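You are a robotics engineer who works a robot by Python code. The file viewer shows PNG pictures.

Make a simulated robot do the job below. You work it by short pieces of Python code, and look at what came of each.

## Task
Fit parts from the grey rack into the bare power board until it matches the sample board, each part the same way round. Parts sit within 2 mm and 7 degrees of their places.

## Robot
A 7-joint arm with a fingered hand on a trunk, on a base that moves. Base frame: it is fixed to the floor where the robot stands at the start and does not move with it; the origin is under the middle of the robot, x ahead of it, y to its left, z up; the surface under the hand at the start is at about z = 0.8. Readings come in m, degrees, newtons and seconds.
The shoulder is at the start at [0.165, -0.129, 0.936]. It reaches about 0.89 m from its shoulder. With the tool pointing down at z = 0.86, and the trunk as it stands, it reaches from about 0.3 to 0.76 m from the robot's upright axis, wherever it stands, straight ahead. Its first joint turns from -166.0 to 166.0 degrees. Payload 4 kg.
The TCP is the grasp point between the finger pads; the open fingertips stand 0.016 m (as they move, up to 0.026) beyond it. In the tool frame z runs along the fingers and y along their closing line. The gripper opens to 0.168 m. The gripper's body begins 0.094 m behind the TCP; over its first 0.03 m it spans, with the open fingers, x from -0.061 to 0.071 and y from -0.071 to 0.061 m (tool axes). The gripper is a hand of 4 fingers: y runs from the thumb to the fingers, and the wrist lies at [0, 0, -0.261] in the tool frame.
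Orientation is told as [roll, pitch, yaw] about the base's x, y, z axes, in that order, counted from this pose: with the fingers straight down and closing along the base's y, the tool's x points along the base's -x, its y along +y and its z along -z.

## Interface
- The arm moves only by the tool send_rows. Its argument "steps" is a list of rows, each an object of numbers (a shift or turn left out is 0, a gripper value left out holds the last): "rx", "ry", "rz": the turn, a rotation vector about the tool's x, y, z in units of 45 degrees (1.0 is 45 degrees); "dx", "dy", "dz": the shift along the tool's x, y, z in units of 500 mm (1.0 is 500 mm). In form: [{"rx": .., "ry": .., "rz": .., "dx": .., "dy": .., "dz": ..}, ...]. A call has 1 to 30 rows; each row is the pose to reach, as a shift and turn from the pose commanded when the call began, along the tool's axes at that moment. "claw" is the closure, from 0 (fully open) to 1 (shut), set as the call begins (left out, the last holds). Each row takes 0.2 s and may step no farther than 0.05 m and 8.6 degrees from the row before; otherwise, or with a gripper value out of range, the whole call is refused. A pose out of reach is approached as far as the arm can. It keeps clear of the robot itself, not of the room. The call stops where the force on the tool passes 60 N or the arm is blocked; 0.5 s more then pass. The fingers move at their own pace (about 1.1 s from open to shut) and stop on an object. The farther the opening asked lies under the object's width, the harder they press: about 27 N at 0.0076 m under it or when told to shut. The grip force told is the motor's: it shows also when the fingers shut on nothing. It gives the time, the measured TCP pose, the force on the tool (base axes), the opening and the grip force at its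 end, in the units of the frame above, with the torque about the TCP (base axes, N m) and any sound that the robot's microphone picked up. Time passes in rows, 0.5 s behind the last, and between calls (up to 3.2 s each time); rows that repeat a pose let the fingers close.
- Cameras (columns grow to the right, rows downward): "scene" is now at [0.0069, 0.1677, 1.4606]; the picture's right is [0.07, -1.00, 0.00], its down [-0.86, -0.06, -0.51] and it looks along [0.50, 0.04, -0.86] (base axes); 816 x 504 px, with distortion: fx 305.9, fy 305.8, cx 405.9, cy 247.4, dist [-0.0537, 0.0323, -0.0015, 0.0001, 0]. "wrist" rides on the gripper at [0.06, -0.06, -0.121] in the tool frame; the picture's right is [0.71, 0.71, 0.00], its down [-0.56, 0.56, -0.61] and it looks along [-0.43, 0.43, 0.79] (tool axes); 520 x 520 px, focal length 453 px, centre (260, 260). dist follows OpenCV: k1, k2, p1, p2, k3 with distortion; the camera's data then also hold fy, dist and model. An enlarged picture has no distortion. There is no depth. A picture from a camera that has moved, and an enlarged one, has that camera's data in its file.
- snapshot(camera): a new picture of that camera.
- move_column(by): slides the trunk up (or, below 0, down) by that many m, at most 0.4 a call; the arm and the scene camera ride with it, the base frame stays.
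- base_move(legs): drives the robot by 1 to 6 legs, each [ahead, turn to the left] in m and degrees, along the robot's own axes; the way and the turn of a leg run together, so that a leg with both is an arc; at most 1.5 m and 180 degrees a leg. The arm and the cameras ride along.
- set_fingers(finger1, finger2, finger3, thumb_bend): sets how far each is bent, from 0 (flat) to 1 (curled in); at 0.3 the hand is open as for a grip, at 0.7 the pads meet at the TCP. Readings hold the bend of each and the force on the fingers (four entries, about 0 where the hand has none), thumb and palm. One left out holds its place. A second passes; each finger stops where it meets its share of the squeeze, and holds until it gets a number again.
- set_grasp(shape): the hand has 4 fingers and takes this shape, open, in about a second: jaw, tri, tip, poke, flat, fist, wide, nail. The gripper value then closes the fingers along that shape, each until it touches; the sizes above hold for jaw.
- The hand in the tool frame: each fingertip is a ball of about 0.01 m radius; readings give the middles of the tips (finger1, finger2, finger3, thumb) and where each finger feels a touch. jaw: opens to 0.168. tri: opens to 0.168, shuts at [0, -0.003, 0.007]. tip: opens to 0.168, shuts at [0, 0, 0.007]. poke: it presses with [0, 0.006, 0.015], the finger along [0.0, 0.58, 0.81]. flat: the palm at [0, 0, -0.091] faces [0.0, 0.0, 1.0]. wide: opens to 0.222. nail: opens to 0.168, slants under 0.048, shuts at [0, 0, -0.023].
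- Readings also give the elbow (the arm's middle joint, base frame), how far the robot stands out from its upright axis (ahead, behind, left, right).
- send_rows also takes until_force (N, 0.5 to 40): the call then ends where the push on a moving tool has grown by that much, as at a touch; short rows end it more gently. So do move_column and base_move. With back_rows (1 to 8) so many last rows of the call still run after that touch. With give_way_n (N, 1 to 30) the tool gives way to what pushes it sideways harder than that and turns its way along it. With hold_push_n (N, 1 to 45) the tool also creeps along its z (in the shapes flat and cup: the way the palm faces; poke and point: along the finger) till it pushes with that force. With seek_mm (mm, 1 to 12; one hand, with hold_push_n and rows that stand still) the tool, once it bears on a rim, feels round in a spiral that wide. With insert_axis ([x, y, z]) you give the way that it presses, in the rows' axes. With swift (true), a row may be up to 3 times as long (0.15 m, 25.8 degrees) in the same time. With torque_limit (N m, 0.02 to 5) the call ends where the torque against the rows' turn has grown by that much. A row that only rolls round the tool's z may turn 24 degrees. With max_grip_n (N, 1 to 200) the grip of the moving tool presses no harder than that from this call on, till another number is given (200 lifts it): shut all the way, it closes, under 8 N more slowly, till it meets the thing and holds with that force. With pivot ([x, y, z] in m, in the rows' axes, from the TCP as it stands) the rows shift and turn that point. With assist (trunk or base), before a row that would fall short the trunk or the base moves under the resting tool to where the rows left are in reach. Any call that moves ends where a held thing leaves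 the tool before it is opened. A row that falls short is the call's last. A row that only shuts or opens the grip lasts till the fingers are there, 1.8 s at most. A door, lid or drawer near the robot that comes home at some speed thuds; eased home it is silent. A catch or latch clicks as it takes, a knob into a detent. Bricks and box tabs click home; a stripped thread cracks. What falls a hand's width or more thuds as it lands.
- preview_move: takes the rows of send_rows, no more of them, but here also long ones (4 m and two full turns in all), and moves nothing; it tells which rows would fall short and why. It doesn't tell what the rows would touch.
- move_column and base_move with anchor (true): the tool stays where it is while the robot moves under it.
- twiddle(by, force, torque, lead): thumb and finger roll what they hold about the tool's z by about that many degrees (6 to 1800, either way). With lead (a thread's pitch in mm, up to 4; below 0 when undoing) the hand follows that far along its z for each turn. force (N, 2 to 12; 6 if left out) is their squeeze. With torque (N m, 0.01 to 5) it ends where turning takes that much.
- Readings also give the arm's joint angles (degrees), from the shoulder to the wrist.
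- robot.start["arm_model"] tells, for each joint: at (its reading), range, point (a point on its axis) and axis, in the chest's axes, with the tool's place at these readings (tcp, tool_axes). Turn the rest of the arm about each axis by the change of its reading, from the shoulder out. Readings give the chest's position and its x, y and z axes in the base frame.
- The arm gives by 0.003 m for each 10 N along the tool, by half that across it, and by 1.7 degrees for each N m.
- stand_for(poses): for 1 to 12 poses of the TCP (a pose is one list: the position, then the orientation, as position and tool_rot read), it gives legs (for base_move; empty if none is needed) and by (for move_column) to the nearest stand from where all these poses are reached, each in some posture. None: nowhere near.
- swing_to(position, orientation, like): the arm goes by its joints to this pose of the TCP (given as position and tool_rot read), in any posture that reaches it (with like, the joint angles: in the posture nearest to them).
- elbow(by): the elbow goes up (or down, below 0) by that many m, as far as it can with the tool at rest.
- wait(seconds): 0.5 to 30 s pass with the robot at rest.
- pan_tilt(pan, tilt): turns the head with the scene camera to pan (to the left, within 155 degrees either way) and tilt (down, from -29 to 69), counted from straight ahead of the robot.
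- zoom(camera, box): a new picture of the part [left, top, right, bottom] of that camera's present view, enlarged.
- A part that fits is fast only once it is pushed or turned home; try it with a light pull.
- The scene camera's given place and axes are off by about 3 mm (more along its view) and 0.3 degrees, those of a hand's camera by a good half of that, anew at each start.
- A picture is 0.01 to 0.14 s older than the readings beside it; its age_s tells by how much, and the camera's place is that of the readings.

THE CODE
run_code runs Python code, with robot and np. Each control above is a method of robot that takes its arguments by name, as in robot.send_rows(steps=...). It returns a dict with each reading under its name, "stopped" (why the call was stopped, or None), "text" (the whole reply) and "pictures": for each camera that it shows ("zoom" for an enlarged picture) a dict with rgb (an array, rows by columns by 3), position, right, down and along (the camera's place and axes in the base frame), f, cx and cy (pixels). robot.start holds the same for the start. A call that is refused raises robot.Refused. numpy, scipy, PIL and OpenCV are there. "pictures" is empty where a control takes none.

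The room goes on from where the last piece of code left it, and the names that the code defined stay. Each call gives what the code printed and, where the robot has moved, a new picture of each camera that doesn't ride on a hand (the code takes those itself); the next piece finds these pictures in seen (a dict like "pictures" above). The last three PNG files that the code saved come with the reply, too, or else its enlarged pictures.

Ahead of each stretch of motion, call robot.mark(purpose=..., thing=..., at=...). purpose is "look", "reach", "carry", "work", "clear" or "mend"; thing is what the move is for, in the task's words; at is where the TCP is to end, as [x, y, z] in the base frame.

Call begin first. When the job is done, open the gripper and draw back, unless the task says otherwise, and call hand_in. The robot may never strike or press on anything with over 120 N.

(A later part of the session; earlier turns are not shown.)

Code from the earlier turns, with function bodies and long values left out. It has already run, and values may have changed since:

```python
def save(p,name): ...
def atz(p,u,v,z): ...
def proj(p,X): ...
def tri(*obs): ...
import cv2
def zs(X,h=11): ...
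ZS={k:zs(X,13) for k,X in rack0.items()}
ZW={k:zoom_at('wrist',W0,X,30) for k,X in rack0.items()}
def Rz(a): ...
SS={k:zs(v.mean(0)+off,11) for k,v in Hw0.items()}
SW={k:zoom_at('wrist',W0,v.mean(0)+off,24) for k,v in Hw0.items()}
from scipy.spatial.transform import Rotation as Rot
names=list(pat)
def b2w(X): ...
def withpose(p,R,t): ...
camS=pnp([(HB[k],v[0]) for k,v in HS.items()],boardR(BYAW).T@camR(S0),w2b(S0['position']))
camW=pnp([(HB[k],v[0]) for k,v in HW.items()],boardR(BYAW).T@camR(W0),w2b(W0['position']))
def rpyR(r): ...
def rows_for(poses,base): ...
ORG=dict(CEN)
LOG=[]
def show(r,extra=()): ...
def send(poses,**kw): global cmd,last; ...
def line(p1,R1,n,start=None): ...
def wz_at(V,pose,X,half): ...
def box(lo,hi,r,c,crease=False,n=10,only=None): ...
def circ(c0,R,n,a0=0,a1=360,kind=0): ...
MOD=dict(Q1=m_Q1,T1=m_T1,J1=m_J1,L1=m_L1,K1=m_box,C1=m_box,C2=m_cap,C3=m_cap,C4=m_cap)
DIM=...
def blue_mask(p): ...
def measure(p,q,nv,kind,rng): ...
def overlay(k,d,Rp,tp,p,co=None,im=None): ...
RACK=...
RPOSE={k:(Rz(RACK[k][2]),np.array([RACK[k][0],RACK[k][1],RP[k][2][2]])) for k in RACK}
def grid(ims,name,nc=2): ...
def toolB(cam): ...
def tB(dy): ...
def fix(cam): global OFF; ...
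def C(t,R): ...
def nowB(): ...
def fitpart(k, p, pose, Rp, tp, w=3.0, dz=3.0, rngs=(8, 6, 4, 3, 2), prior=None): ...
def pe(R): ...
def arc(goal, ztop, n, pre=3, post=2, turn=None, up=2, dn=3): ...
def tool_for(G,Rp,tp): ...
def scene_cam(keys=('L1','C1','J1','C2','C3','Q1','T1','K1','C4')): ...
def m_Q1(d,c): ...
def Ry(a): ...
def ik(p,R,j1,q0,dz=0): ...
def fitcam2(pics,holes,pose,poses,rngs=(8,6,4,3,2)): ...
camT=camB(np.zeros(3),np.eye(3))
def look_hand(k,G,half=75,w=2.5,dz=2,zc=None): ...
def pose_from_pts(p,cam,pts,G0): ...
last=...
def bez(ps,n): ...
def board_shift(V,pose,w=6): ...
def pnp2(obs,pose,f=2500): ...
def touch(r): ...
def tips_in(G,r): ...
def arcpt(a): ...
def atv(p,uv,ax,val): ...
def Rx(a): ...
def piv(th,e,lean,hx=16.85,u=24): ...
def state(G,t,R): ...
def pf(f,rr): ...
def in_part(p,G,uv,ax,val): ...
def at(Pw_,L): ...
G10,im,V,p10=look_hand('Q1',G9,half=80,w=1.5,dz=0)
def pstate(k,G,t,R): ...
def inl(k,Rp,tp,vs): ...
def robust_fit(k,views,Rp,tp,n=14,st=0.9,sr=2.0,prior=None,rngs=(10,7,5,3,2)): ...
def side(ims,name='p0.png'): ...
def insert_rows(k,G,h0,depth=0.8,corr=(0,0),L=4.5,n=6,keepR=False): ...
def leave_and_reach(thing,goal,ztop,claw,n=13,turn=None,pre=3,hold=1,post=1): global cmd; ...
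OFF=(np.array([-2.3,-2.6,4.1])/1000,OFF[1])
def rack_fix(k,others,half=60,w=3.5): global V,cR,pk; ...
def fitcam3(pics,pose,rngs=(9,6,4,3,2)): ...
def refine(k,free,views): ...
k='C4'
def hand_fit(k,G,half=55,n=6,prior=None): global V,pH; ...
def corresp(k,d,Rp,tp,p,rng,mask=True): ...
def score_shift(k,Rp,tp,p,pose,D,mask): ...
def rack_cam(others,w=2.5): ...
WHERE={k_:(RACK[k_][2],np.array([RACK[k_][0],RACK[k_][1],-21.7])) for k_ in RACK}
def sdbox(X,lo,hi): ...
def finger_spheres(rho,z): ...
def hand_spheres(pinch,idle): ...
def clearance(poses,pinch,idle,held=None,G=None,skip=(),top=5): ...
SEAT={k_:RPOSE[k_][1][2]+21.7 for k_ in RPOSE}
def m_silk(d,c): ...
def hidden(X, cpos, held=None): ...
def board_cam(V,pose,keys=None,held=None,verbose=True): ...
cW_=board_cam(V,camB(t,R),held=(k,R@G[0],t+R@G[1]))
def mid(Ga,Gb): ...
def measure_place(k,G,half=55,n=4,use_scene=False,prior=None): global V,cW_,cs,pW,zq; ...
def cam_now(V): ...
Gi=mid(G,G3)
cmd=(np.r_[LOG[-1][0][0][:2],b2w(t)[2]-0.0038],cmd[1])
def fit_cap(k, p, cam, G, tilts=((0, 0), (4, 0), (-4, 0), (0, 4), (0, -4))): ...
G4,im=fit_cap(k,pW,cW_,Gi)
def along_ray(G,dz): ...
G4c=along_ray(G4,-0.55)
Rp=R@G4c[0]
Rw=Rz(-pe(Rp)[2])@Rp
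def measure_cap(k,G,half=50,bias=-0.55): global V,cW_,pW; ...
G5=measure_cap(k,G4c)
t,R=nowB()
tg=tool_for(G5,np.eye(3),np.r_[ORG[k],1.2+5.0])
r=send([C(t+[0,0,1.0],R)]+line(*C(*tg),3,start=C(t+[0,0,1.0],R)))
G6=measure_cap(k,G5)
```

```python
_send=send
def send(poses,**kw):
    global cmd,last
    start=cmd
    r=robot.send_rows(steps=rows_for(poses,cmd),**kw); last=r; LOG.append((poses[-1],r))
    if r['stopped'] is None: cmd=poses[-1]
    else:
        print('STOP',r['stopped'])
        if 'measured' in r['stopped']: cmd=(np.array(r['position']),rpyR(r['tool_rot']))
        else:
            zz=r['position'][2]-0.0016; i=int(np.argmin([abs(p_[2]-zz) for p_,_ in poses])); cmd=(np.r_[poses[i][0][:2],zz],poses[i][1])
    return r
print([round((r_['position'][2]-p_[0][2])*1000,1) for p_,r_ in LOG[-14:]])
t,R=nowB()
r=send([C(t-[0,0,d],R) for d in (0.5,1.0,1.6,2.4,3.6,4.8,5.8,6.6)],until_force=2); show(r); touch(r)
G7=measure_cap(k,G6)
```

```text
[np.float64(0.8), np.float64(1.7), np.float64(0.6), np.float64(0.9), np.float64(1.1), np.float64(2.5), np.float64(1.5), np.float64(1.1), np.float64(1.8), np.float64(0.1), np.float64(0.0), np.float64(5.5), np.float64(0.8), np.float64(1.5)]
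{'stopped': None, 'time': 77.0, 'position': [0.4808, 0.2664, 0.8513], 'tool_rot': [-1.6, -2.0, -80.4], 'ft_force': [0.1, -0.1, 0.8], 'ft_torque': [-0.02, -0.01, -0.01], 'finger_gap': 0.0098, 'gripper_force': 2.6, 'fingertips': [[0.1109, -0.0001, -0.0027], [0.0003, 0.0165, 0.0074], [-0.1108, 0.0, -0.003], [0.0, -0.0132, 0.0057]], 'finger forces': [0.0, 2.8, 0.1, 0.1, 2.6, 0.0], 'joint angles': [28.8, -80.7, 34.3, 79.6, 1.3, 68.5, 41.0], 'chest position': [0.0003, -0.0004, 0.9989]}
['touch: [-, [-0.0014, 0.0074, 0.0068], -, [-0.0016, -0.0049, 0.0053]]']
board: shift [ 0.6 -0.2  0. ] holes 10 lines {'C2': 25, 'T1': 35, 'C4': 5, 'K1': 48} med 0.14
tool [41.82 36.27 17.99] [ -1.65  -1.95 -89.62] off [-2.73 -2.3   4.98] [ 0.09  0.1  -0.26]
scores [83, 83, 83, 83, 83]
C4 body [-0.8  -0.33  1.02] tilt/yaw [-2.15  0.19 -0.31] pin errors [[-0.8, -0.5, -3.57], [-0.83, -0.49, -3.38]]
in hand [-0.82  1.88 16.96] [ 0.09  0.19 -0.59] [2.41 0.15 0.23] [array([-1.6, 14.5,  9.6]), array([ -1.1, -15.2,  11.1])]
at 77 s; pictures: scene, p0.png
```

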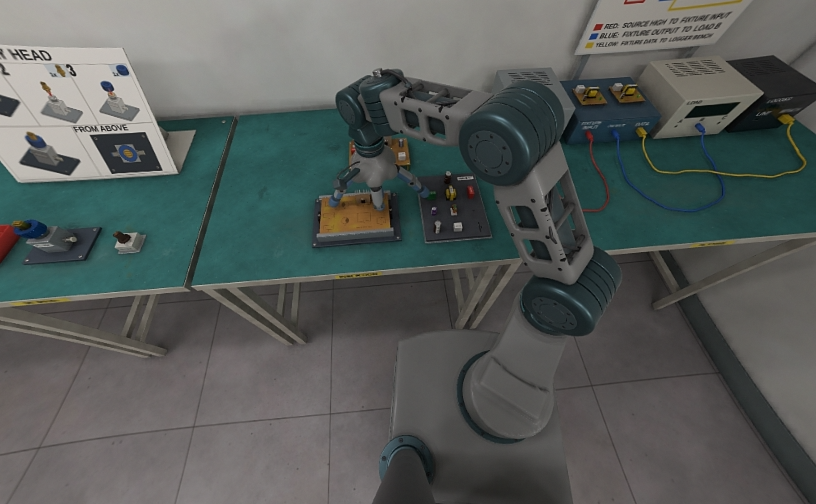

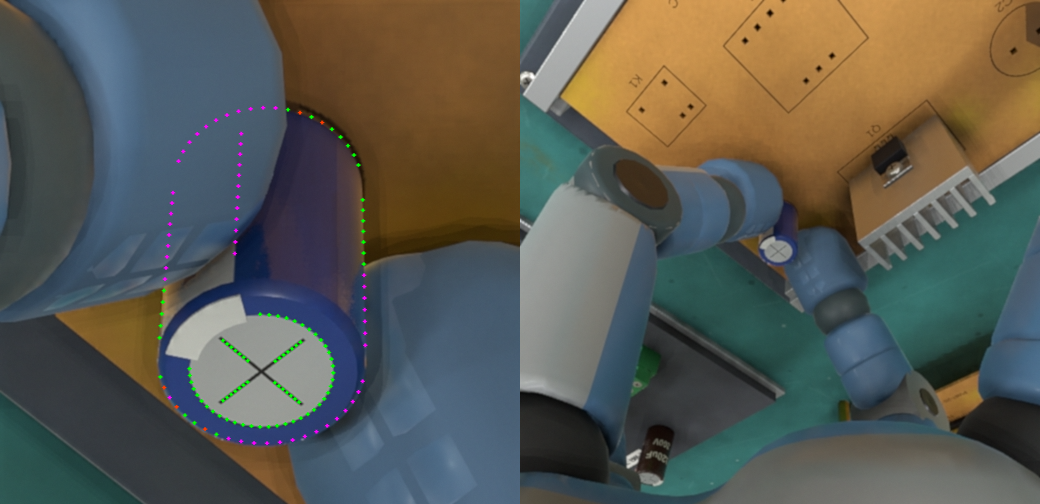

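```python
def release(k,thing,claw,up,pinch):
    global OFF
    t,R=nowB(); WHERE[k]=(0,np.r_[ORG[k],0.])
    poses=[C(t+[0,0,d],R) for d in (0.5,1.0,0.3*up,0.7*up,up)]
    robot.mark(purpose='clear',thing=thing,at=list(map(float,b2w(t+[0,0,up]))))
    r=send(poses,claw=claw); touch(r); print('released',r['ft_force'],r['finger_gap'],r['stopped'])
    OFF=(np.array([-2.3,-2.6,4.1])/1000,OFF[1])
def reach(k,thing,hov,g,claw,pinch,ztop,n=13,turn=None):
    poses=arc(C(*hov),b2w([0,0,ztop])[2]-OFF[0][2],n,pre=0,post=2,up=3,dn=4,turn=turn)
    m=clearance(poses,pinch,(124,-12)); pv=robot.preview_move(steps=rows_for(poses,cmd))
    if m<2 or 'every row' not in pv['text']: print(pv['text']); return False
    robot.mark(purpose='reach',thing=thing,at=list(map(float,b2w(g))))
    r=send(poses,claw=claw); show(r); return True
# the far brown capacitor goes to C2, the near one to C3 (each a quarter turn to the left)
for D_ in (RACK,RPOSE,WHERE): D_['C2'],D_['C3']=D_['C3'],D_['C2']
for k_ in ('C2','C3'):
    RACK[k_]=RACK[k_][:2]+(-90,); RPOSE[k_]=(Rz(-90),RPOSE[k_][1]); WHERE[k_]=(-90,WHERE[k_][1])
    DIM[k_].update(R=8.8,H=31.05,rd=6.99,sa=29.3,dz=0.0)
print(RPOSE['C2'],RPOSE['C3'],DIM['C2'],DIM['C3'])
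release('C4','blue capacitor C4',0.865,26,21)
k='C2'; g=np.array([228,114,-21.7+21+7])
if reach(k,'brown capacitor C2',(g+[0,0,27],tB(-180)),g,0.84,23,50):
    rack_fix(k,['T1','C1','J1','L1'],half=62)
```

```text
(array([[ 0.,  1.,  0.],
       [-1.,  0.,  0.],
       [ 0.,  0.,  1.]]), array([228.    , 114.    , -21.5723])) (array([[ 0.,  1.,  0.],
       [-1.,  0.,  0.],
       [ 0.,  0.,  1.]]), array([176.    , -42.    , -21.7399])) {'R': 8.8, 'H': 31.05, 'r': 0.6, 'rd': 6.99, 'dz': 0.0, 'sa': 29.3, 's': 0} {'R': 8.8, 'H': 31.05, 'r': 0.6, 'rd': 6.99, 'dz': 0.0, 'sa': 29.3, 's': 180}
[]
released [-0.5, 0.9, 0.6] 0.0244 None
clearance [(('f2', 'C4'), (11.4, 0)), (('f2', 'C2'), (11.9, 14)), (('th', 'C2'), (11.9, 14)), (('th', 'C4'), (13.9, 0)), (('f2', 'Q1'), (16.6, 0))]
{'stopped': None, 'time': 82.4, 'position': [0.5874, 0.095, 0.8669], 'tool_rot': [0.0, -0.2, -170.5], 'ft_force': [0.3, 0.0, -0.4], 'ft_torque': [0.01, 0.02, -0.01], 'finger_gap': 0.0282, 'gripper_force': 0.0, 'fingertips': [[0.125, -0.0005, -0.0134], [-0.0008, 0.0228, 0.0056], [-0.1241, 0.0004, -0.0121], [-0.0002, -0.023, 0.0056]], 'finger forces': [0.1, 0.1, 0.0, 0.1, 0.0, 0.0], 'joint angles': [40.3, -67.0, 32.4, 79.9, 0.0, 67.8, 107.3], 'chest position': [-0.0005, -0.0016, 1.0009]}
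shift [ 1.17 -0.17 -1.79] e 0.51 ['C2', 'T1', 'C1', 'J1', 'L1']
tool [226.98 113.98  34.15] [   0.16   -0.36 -179.95] off [-2.48 -1.59  4.95] [-0.13  0.43 -0.2 ]
at 82 s; pictures: scene, p0.png
```

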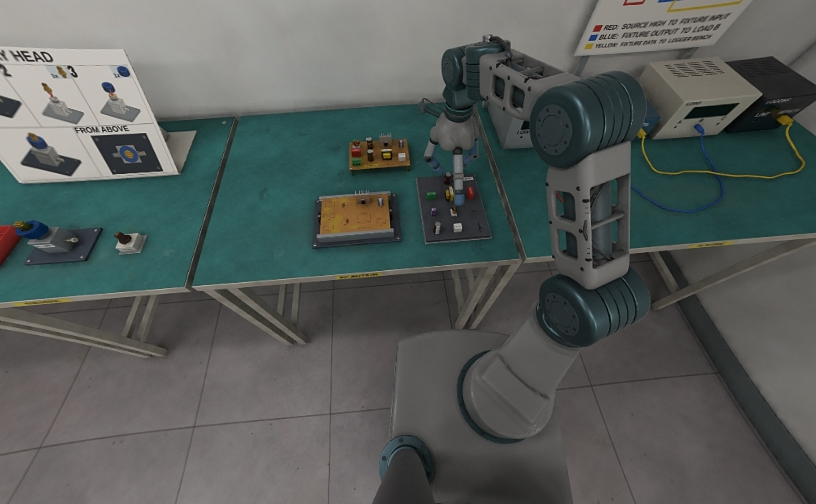

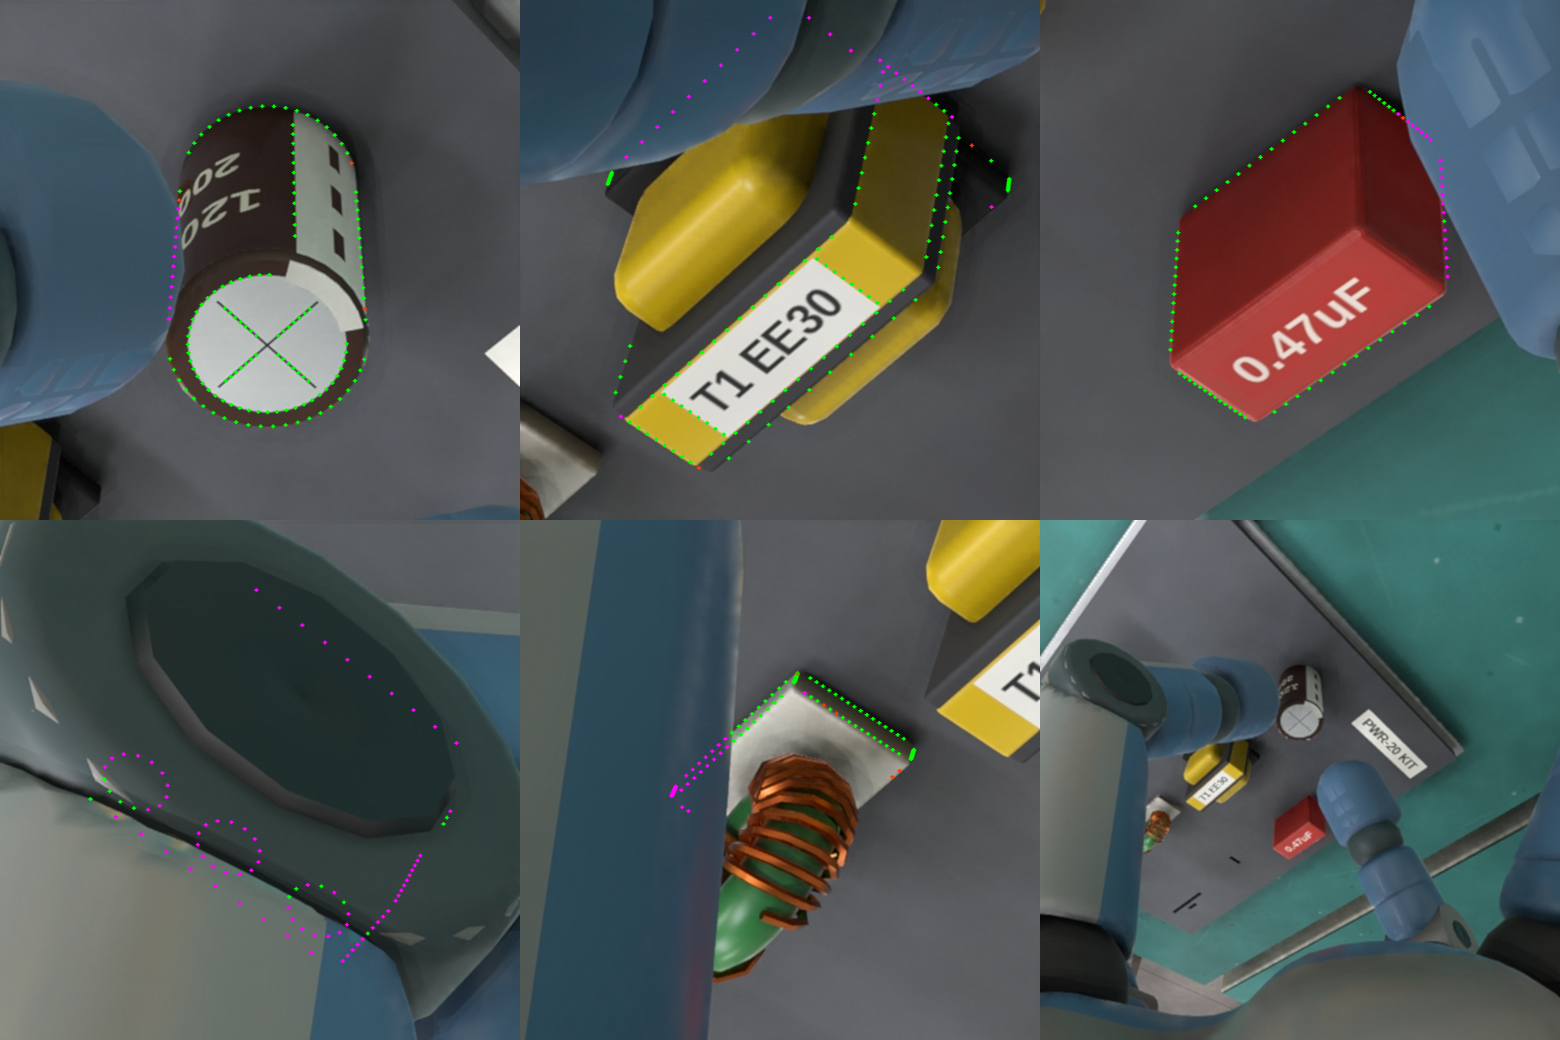

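```python
def grip(k,g,Rg,others,force=4,half=62,cap=False,n=5,check=True,lift=3,aim=(0.3,1.4)):
    # g: TCP with the part's middle on the tool's axis; the pinch meets a little off it
    g=g-Rg@np.array([aim[0],aim[1],0.])
    r=send(line(*C(g,Rg),n)); print('down',r['ft_force'],r['stopped'])
    t,R=rack_fix(k,others,half=half,w=2); import shutil; shutil.copy('p0.png','p1.png')
    print('off by',(t-g).round(2))
    if np.linalg.norm((t-g)[:2])>1.8: print('too far off'); return None
    g2=np.r_[t[:2]+0.8*(g-t)[:2],t[2]]
    r=send([C(g2,R)]*3+[C(g2+[0,0,d],R) for d in (lift/3,lift)],claw=1.0,max_grip_n=force); show(r,('bend',)); touch(r)
    return (R.T@RPOSE[k][0],R.T@(RPOSE[k][1]-g2))
def hand_cap(k,G,half=62):
    global V,pH
    V=robot.snapshot(camera='wrist')['pictures']['wrist']; pH=wz_at(V,camT,G[1]+G[0][:,2]*DIM[k]['H']*0.55,half)
    G2,im=fit_cap(k,pH,camT,G); print('in hand',G2[1].round(2),(G2[1]-G[1]).round(2),np.degrees(Rot.from_matrix(G2[0]@G[0].T).as_rotvec()).round(2),tips_in(G2,last)); side([im,V['rgb']]); return G2
refine('C2',['R','H','rd','sa','dz','r'],[(pk,cR),(ZS['BF'],camS[:2]),(ZW['BF'],camW[:2])])
G=grip(k,g,tB(-180),['T1','C1','L1'],half=68)
if G: G1=hand_cap(k,G,70)
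```

```text
C2 [228.04 113.96 -21.99] {'R': 8.88, 'H': 31.76, 'rd': 6.99, 'sa': 28.93, 'dz': -0.37, 'r': 1.3}
down [-0.4, 0.1, -0.6] None
shift [-0.11 -1.23  0.61] e 0.37 ['C2', 'T1', 'C1', 'L1']
tool [226.87 114.51   5.32] [   0.24    0.15 -179.95] off [-1.63 -1.73  3.97] [-0.35  0.24 -0.16]
off by [ 0.27  0.81 -0.98]
{'stopped': None, 'time': 85.8, 'position': [0.5875, 0.0955, 0.8404], 'tool_rot': [0.1, 0.4, -170.6], 'ft_force': [0.4, 0.2, -0.9], 'ft_torque': [-0.01, 0.01, -0.01], 'finger_gap': 0.0135, 'gripper_force': 3.9, 'fingertips': [[0.1086, -0.0004, -0.0001], [-0.0006, 0.0169, 0.0074], [-0.1145, 0.0002, -0.0034], [-0.0005, -0.0154, 0.0069]], 'finger forces': [0.0, 4.3, 0.1, 0.1, 4.4, 0.0], 'joint angles': [41.0, -68.0, 34.1, 82.6, 0.4, 63.1, 107.3], 'chest position': [-0.0005, -0.0016, 1.0009], 'bend': [0.18, 0.66, 0.13, 0.67]}
['touch: [-, [-0.0001, 0.0101, 0.0072], -, [0.0002, -0.0077, 0.0065]]']
scores [113, 113, 113, 113, 113]
in hand [ 0.43  1.5  27.52] [0.41 0.23 0.2 ] [ 0.42  0.06 -0.05] [array([ 1.1, 15.2, 20.3]), array([  1. , -17.1,  20.4])]
at 86 s; pictures: scene, p1.png, p0.png
```

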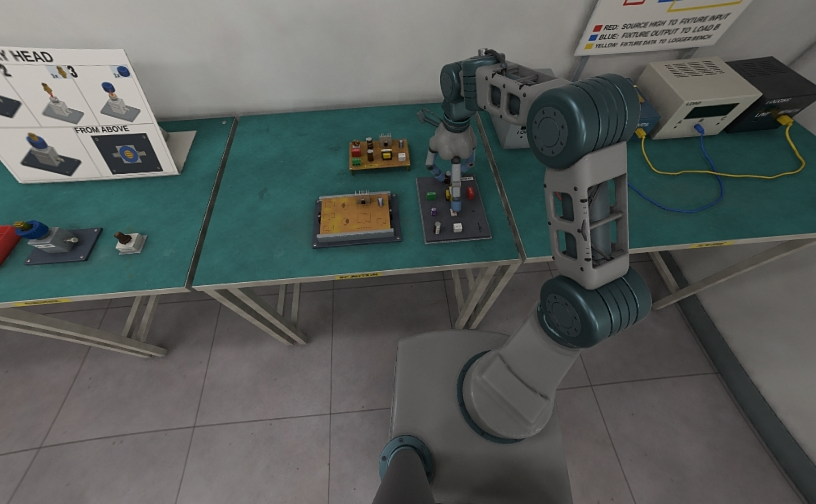

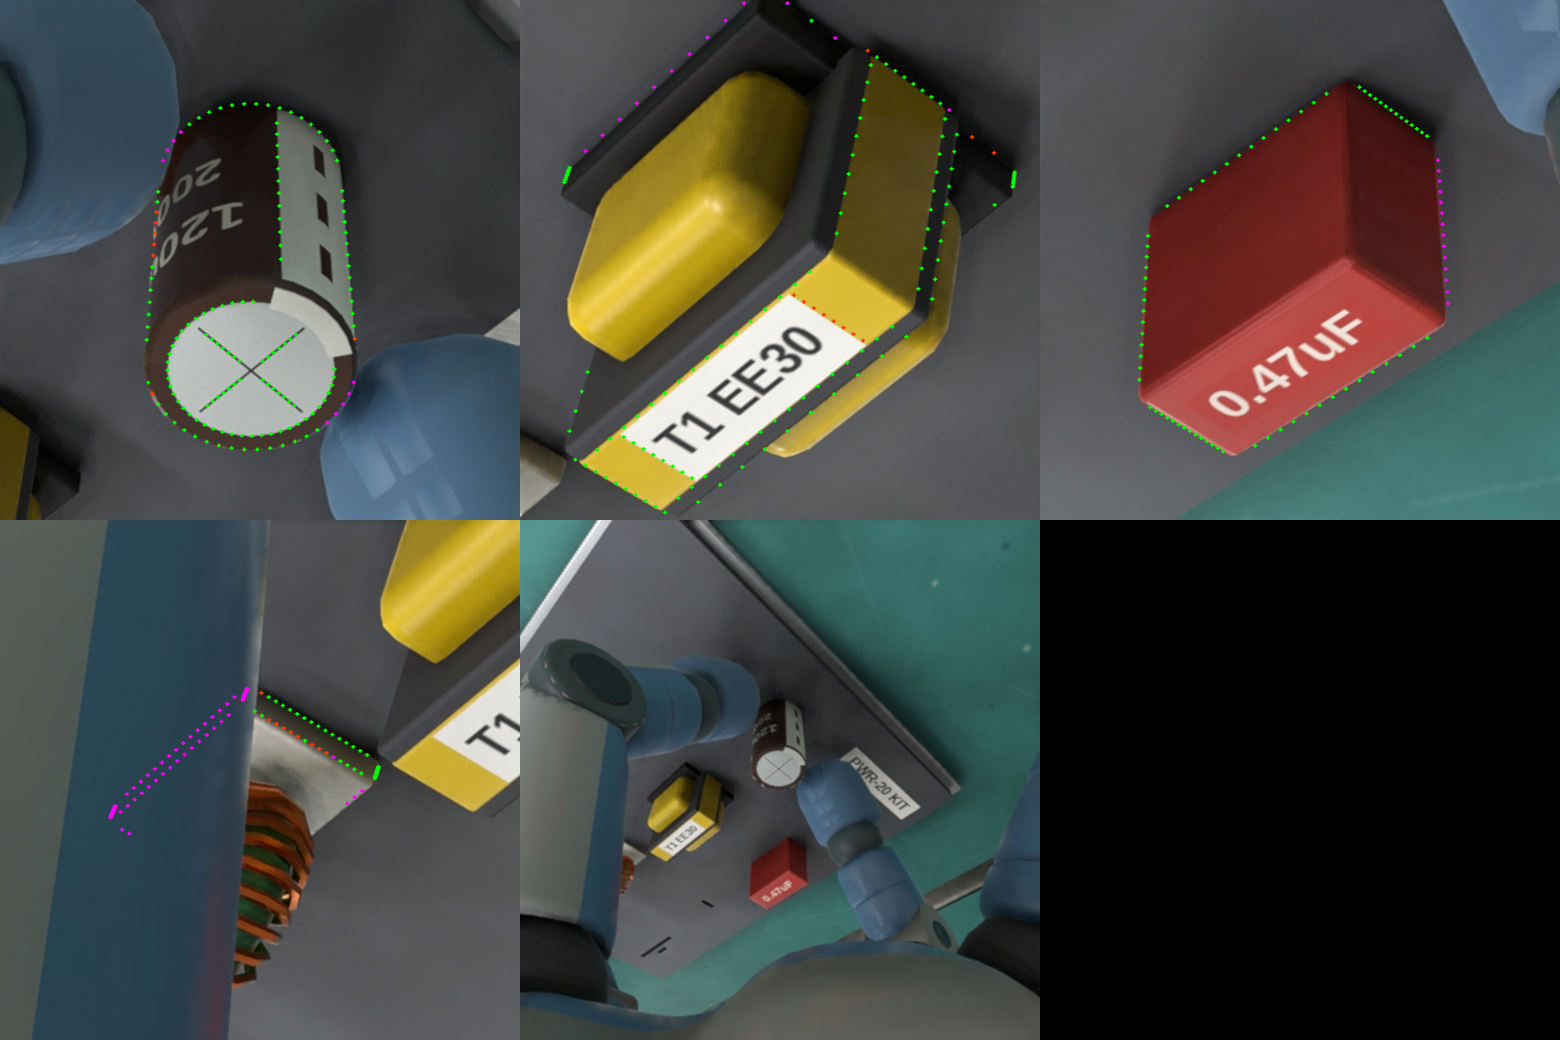

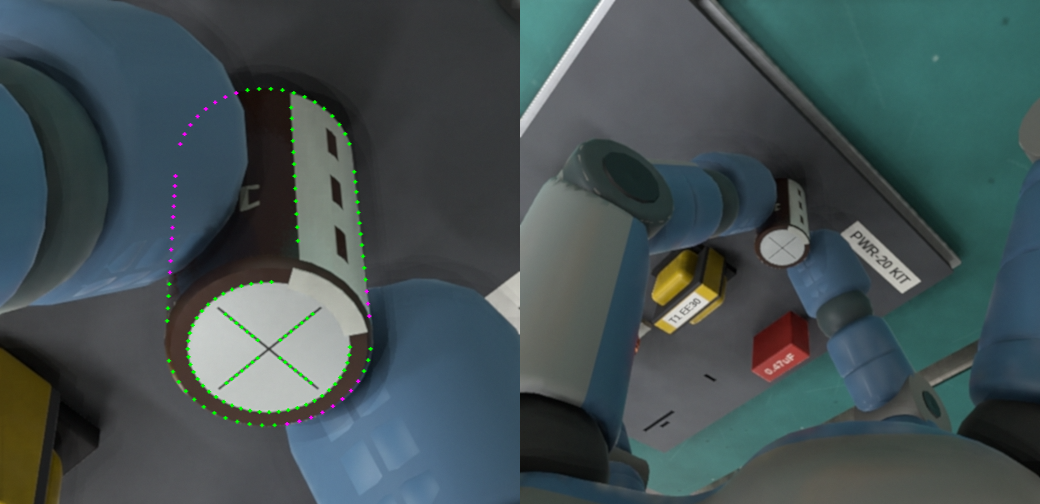

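```python
def carry(k,thing,G,ztop,pinch,idle=(106,0),n=13,turn=None,h=2.0,rot=(0,0.1,-0.2),post=3,dn=2,pre=2,off=(-2.4,-2.4,3.9),mn=1.5):
    global OFF
    old=OFF; OFF=(np.array(off)/1000,Rot.from_rotvec(np.radians(rot)).as_matrix())
    t,R=tool_for(G,np.eye(3),np.r_[ORG[k],4.5+SEAT[k]+h])
    poses=arc(C(t,R),b2w([0,0,ztop])[2]-OFF[0][2],n,pre=pre,post=post,up=2,dn=dn,turn=turn)
    poses[-1:]=[(poses[-1][0]+[0,0,0.001],poses[-1][1]),poses[-1]]
    m=clearance(poses[1:],pinch,idle,k,G); pv=robot.preview_move(steps=rows_for(poses,cmd))
    if m<mn or 'every row' not in pv['text']: print(pv['text']); OFF=old; return False
    robot.mark(purpose='carry',thing=thing,at=list(map(float,b2w(t-[0,0,4.5+h]))))
    r=send(poses); show(r,('bend',)); touch(r); return r['stopped'] is None
SEAT={k_:RPOSE[k_][1][2]+21.7 for k_ in names}; print(SEAT)
if carry(k,'brown capacitor C2',G1,74,16,mn=-1):
    G2=measure_cap(k,G1,half=70,bias=0)
```

```text
{'L1': np.float64(0.2698095327205401), 'C1': np.float64(0.534807538974281), 'J1': np.float64(-0.015342640856008671), 'C2': np.float64(-0.29176904191294284), 'C3': np.float64(-0.03988087010840857), 'Q1': np.float64(0.09999999999999787), 'T1': np.float64(-0.13866057479272698), 'C4': np.float64(0.53988488560978), 'K1': np.float64(0.2612377475918741)}
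clearance [(('f3', 'L1'), (3.7, 0)), (('f3', 'C4'), (6.2, 17)), (('part', 'Q1'), (6.8, 11)), (('part', 'board'), (15.9, 14)), (('f2', 'railF'), (16.4, 17))]
{'stopped': None, 'time': 90.0, 'position': [0.4742, 0.3534, 0.8671], 'tool_rot': [0.7, 0.1, -81.0], 'ft_force': [0.2, 0.3, -0.1], 'ft_torque': [-0.01, -0.02, -0.04], 'finger_gap': 0.0135, 'gripper_force': 4.0, 'fingertips': [[0.1053, -0.0006, 0.0], [-0.0006, 0.0169, 0.0074], [-0.1145, 0.0002, -0.0034], [-0.0005, -0.0154, 0.0069]], 'finger forces': [0.1, 4.4, 0.1, 0.0, 4.3, 0.1], 'joint angles': [15.9, -73.8, 37.1, 71.4, 1.4, 71.0, 47.6], 'chest position': [-0.0, 0.0001, 0.9964], 'bend': [0.2, 0.66, 0.13, 0.67]}
['touch: [-, [-0.0001, 0.0099, 0.0066], -, [0.0002, -0.0076, 0.0075]]']
board: shift [-0.2 -0.4  0. ] holes 8 lines {'L1': 48, 'C1': 48, 'C2': 0, 'C3': 28, 'T1': 0, 'K1': 2} med 0.05
tool [-45.37  42.26  34.07] [  0.8    0.02 -90.23] off [-2.3  -2.54  4.26] [-0.05 -0.06 -0.44]
scores [107, 107, 107, 107, 107]
C2 body [0.12 0.25 6.47] tilt/yaw [ 0.17 -0.05 -0.15] pin errors [[0.12, 0.28, 1.97], [0.12, 0.26, 1.97]]
in hand [ 0.51  1.6  27.62] [0.08 0.1  0.11] [-0.02  0.02 -0.09] [array([ 1.2, 15.1, 20.4]), array([  1. , -17.2,  20.5])]
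at 90 s; pictures: scene, p0.png
```

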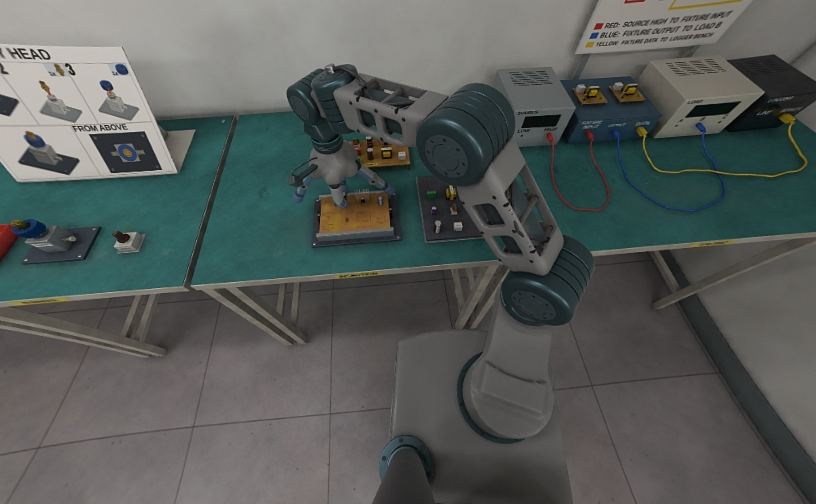

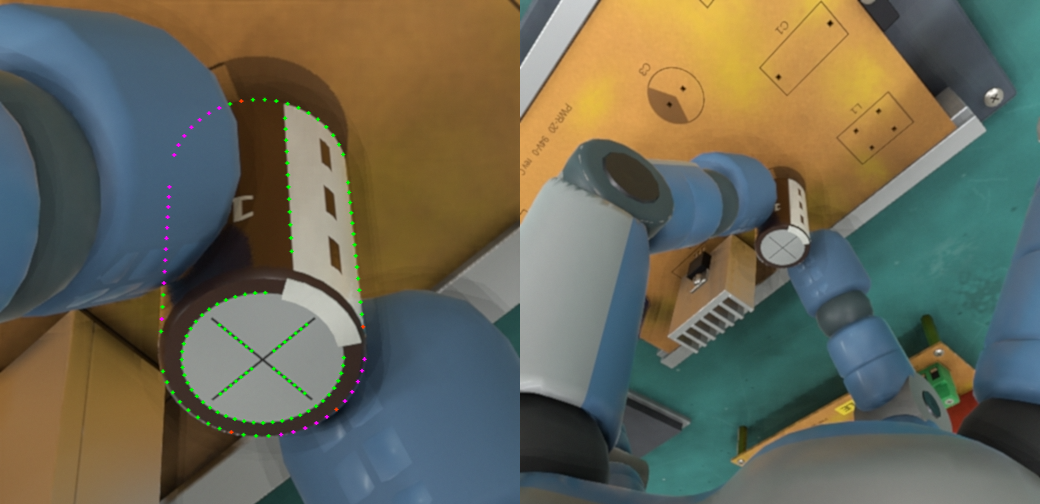

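```python
def insert(k,G,gain=0.8,extra=1.0,force=2.5,level=True):
    t,R=nowB(); Rp=R@G[0];tp=t+R@G[1]; L=4.5+SEAT[k]; tip=tp+Rp@[0,0,-L]; h=tip[2]
    Rw=np.eye(3) if level else Rz(-pe(Rp)[2])@Rp
    xy=tip[:2]+gain*(np.array(ORG[k])-tip[:2]); zs_=[h-0.3,h-0.7]+[z for z in (0.6,0,-0.7,-1.7,-2.9,-4.0,-4.5-extra/2,-4.5-extra) if z<h-0.9]
    r=send([C(*tool_for(G,Rw,np.r_[xy,z]+Rw@[0,0,L])) for z in zs_],until_force=force); show(r); touch(r); return r
insert(k,G2)
G3=measure_cap(k,G2,half=70,bias=0)
```

```text
{'stopped': None, 'time': 92.2, 'position': [0.4745, 0.3526, 0.8582], 'tool_rot': [0.6, 0.2, -80.5], 'ft_force': [0.6, -0.8, 1.5], 'ft_torque': [0.0, 0.03, -0.02], 'finger_gap': 0.0135, 'gripper_force': 3.7, 'fingertips': [[0.1053, -0.0006, 0.0], [-0.0006, 0.0169, 0.0074], [-0.1145, 0.0002, -0.0034], [-0.0005, -0.0154, 0.0069]], 'finger forces': [0.1, 4.5, 0.1, 0.0, 4.4, 0.1], 'joint angles': [16.2, -74.0, 37.6, 71.9, 1.3, 69.8, 47.1], 'chest position': [-0.0, 0.0001, 0.9964]}
['touch: [-, [-0.0003, 0.01, 0.007], -, [-0.001, -0.0077, 0.0072]]']
board: shift [-0.6 -0.4  0. ] holes 8 lines {'L1': 48, 'C1': 48, 'C2': 0, 'C3': 28, 'T1': 0, 'K1': 0} med 0.04
tool [-45.11  42.61  26.74] [  0.86   0.08 -89.72] off [-1.79 -2.78  4.7 ] [ 0.   -0.28 -0.07]
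scores [110, 110, 110, 110, 110]
C2 body [ 0.25  0.56 -0.7 ] tilt/yaw [0.16 0.22 0.35] pin errors [[0.23, 0.55, -5.18], [0.23, 0.6, -5.21]]
in hand [ 0.59  1.54 27.47] [ 0.07 -0.07 -0.16] [0.07 0.21 0.02] [array([ 1.2, 15.1, 20.3]), array([  1. , -17.2,  20.4])]
at 92 s; pictures: scene, p0.png
```

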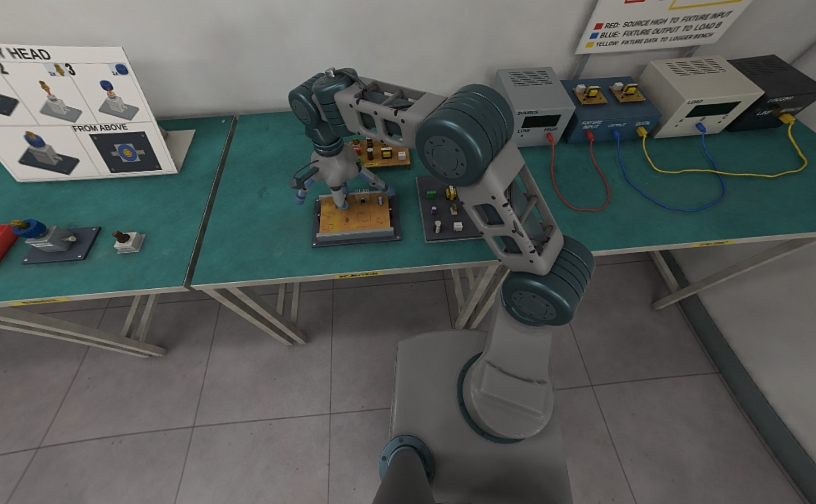

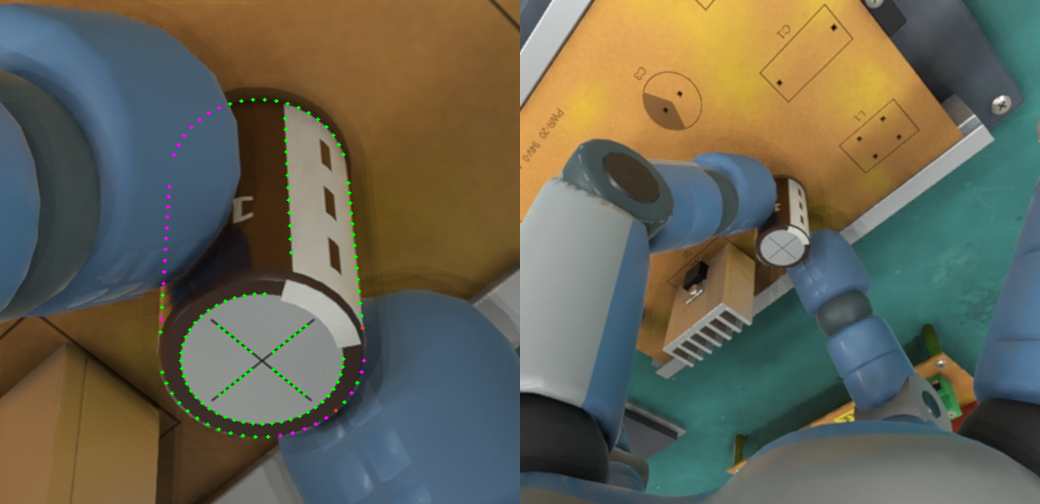

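```python
cs=scene_cam(('J1','C1','C3','T1','K1'))
zl_=zs(b2w([228,10,-10]),10)
Rp,tp,ims=robust_fit('L1',[(zl_,cs)],*RPOSE['L1'],n=2,st=0.3,sr=0.5,prior=lambda R_,t_:np.r_[(t_[2]-RPOSE['L1'][1][2])/0.05,R_[2,:2]/0.002]); print(tp,pe(Rp))
def cr(p,cam,X,h=110,z=2.5):
    u,v=proj(withpose(p,*cam),X).astype(int);H,W=p['rgb'].shape[:2];u=np.clip(u,h,W-h);v=np.clip(v,h,H-h); return cv2.resize(p['rgb'][v-h:v+h,u-h:u+h],(520,520),interpolation=cv2.INTER_CUBIC)
grid([cr(zl_,cs,[228,10,-10]),cr(ZS['L1'],camS[:2],[228,10,-10]),cr(ZW['L1'],camW[:2],[228,10,-10],150),cr(SS['L1'],camS[:2],[-17,263,8],90),cr(SW['L1'],camW[:2],[-17,263,8],130)],'p0.png',3)
```

```text
scene holes 19 [  65.4125 -451.1422  610.4859] 0.08342716786280292
scores [77, 77]
[228.3382  10.4061 -21.4291] [-0.   -0.01 89.53]
at 92 s; pictures: p0.png
```

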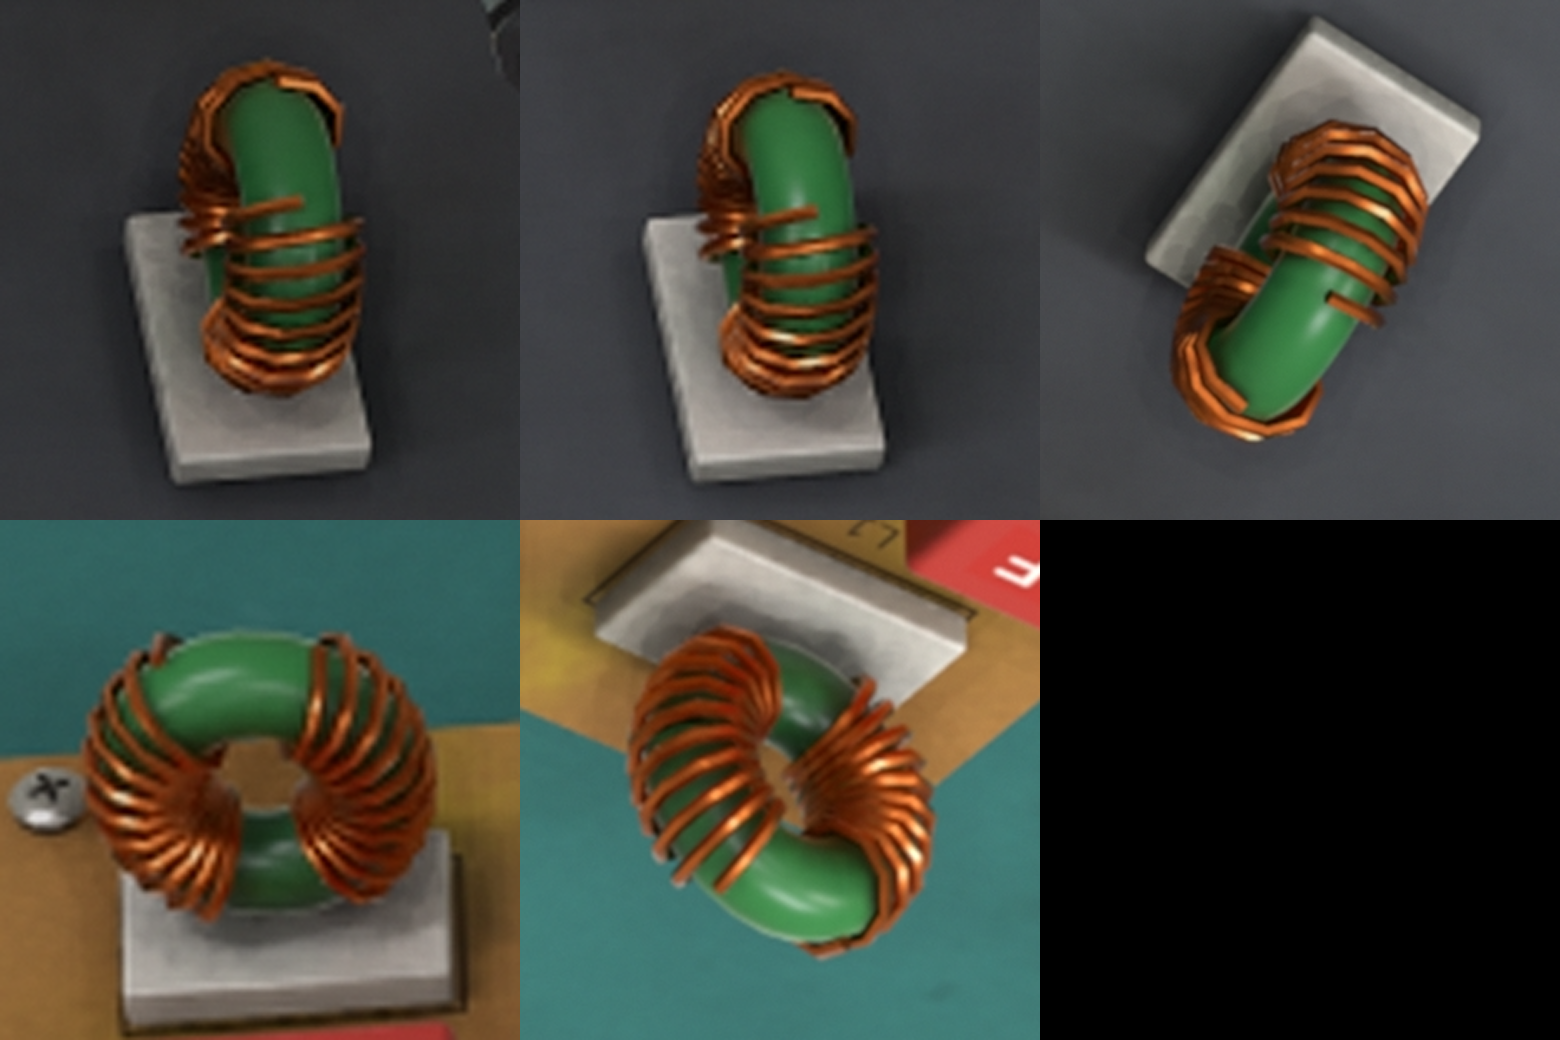

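```python
def m_L1(d,c):
    o=box([-d['a'],-d['b'],0],[d['a'],d['b'],d['H0']],d['r'],c,n=16,crease=True)
    ph=np.radians(np.linspace(72,108,10)); C0=np.c_[d['Rm']*np.cos(ph),0*ph,d['zc']+d['Rm']*np.sin(ph)]; T_=np.c_[-np.sin(ph),0*ph,np.cos(ph)]
    v=c-C0;v/=np.linalg.norm(v,axis=1)[:,None]; nn=np.cross(T_,v);nn/=np.linalg.norm(nn,axis=1)[:,None];nn*=np.sign(nn[:,2])[:,None]
    o.append((C0+d['rm']*nn,T_,np.ones(10,bool),np.zeros(10,int)))
    return o,[([-12,-4.6,8],[12,4.6,18]),([-9,-4.6,3.2],[9,4.6,20])]
MOD['L1']=m_L1; DIM['L1'].update(H0=2.5,H=24,Rm=7.8,rm=3.3,zc=13.8)
q1=withpose(ZS['L1'],*camS[:2]);q2=withpose(ZW['L1'],*camW[:2])
print(tri((q1,*(np.array([400,700-504]))),(q2,1075-816,820-504))[0])
RPOSE['L1']=(Rz(90),np.array([228,10,-21.5]))
refine('L1',['a','b','H0','zc','rm'],[(ZS['L1'],camS[:2]),(ZW['L1'],camW[:2])])
grid([overlay('L1',DIM['L1'],*RPOSE['L1'],q_)[:504,:520] if q_ is q2 else overlay('L1',DIM['L1'],*RPOSE['L1'],q_)[:504,140:660] for q_ in (q1,q2)],'p0.png')
SEAT['L1']=RPOSE['L1'][1][2]+21.7
sv=cmd
for lean in (9,12,15):
    Rg=Rx(lean)@tB(0); g=np.array([228,10,-21.7+14.5])-Rg[:,2]*7
    G=(Rg.T@RPOSE['L1'][0],Rg.T@(RPOSE['L1'][1]-g)); print(lean)
    cmd=C(g,Rg); clearance([cmd],18,(124,-12),skip=('L1','C2'),top=2); clearance([cmd],12,(110,-3),skip=('L1','C2'),top=2)
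    cmd=C(*tool_for(G,np.eye(3),np.r_[ORG['L1'],0.])); clearance([cmd],12,(108,-1),skip=('L1',),top=2); clearance([cmd],12,(112,-4),skip=('L1',),top=2)
cmd=sv
```

```text
[227.3979  11.6035   1.6637]
L1 [228.02   9.89 -21.5 ] {'a': 10.83, 'b': 7.01, 'H0': 2.45, 'zc': 14.86, 'rm': 3.26}
9
clearance [(('f2', 'foam'), (4.5, 0)), (('th', 'foam'), (4.5, 0))]
clearance [(('f2', 'foam'), (4.5, 0)), (('th', 'foam'), (4.5, 0))]
clearance [(('f3', 'Q1'), (-5.3, 0)), (('f2', 'railF'), (3.0, 0))]
clearance [(('f3', 'Q1'), (-0.4, 0)), (('f2', 'railF'), (3.0, 0))]
12
clearance [(('f2', 'foam'), (4.5, 0)), (('th', 'foam'), (4.5, 0))]
clearance [(('f1', 'table'), (1.4, 0)), (('f2', 'foam'), (4.5, 0))]
clearance [(('f3', 'Q1'), (-0.6, 0)), (('f2', 'railF'), (3.0, 0))]
clearance [(('f2', 'railF'), (3.0, 0)), (('f3', 'Q1'), (3.9, 0))]
15
clearance [(('f1', 'table'), (0.8, 0)), (('f2', 'foam'), (4.5, 0))]
clearance [(('f1', 'table'), (-4.3, 0)), (('f2', 'foam'), (4.5, 0))]
clearance [(('f2', 'railF'), (3.0, 0)), (('f2', 'board'), (4.3, 0))]
clearance [(('f2', 'railF'), (3.0, 0)), (('f2', 'board'), (4.3, 0))]
at 92 s; pictures: p0.png
```

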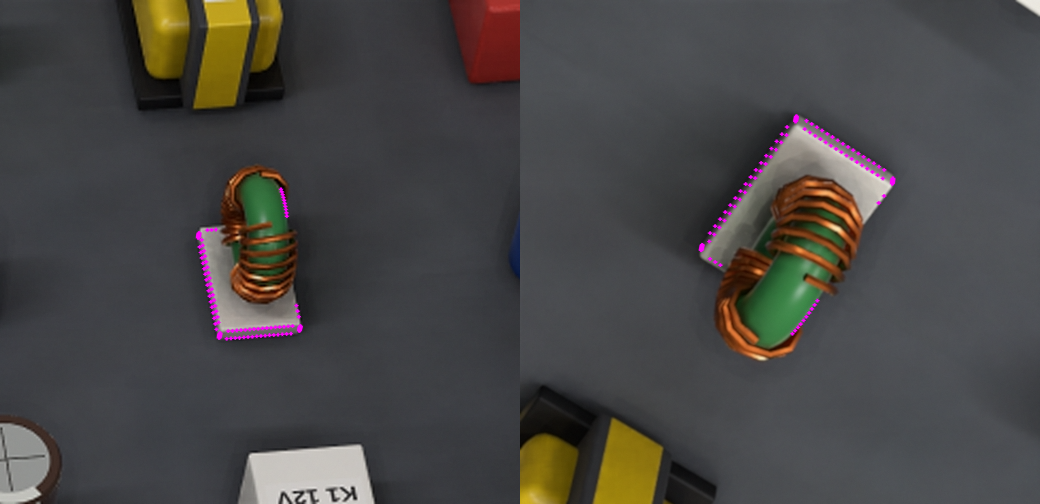

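```python
release('C2','brown capacitor C2',0.84,31,23)
k='L1'; Rg=Rx(13)@tB(0); g=np.array([228,10,-21.7+15.5])-Rg[:,2]*7
if reach(k,'choke L1',(g+[0,0,27],Rg),g,0.895,19,60):
    rack_fix(k,['T1','C1','J1','K1','C3'],half=60)
    cs=scene_cam(('J1','C1','C3','T1','K1','L1')); save(zs(b2w([-10,40,10]),20),'p1.png')
```

```text
[]
released [-0.1, -0.7, 1.1] 0.0257 None
clearance [(('f2', 'Q1'), (8.4, 2)), (('f2', 'C2'), (11.2, 0)), (('th', 'L1'), (11.3, 14)), (('f2', 'L1'), (11.3, 14)), (('th', 'C2'), (12.5, 0))]
{'stopped': None, 'time': 97.5, 'position': [0.4836, 0.0772, 0.8611], 'tool_rot': [0.2, -12.9, 8.9], 'ft_force': [-0.2, -0.5, -0.5], 'ft_torque': [0.0, 0.01, 0.01], 'finger_gap': 0.017, 'gripper_force': 0.1, 'fingertips': [[0.1242, 0.0, -0.0121], [-0.0005, 0.018, 0.0073], [-0.1241, 0.0002, -0.0117], [-0.0008, -0.0191, 0.007]], 'finger forces': [0.0, 0.1, 0.0, 0.1, 0.0, 0.0], 'joint angles': [48.9, -87.7, 7.1, 118.6, 8.4, 42.6, -66.5], 'chest position': [-0.0, 0.0, 0.9964]}
shift [-0.43 -0.89 -0.52] e 0.58 ['L1', 'T1', 'C1', 'J1', 'K1', 'C3']
tool [228.66   9.45  28.64] [  0.15 -12.58  -0.21] off [-1.18 -3.09  5.12] [ 0.08  0.17 -0.25]
scene holes 23 [  65.4154 -450.5813  610.9368] 0.07279201972437231
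at 98 s; pictures: scene, p0.png, p1.png
```

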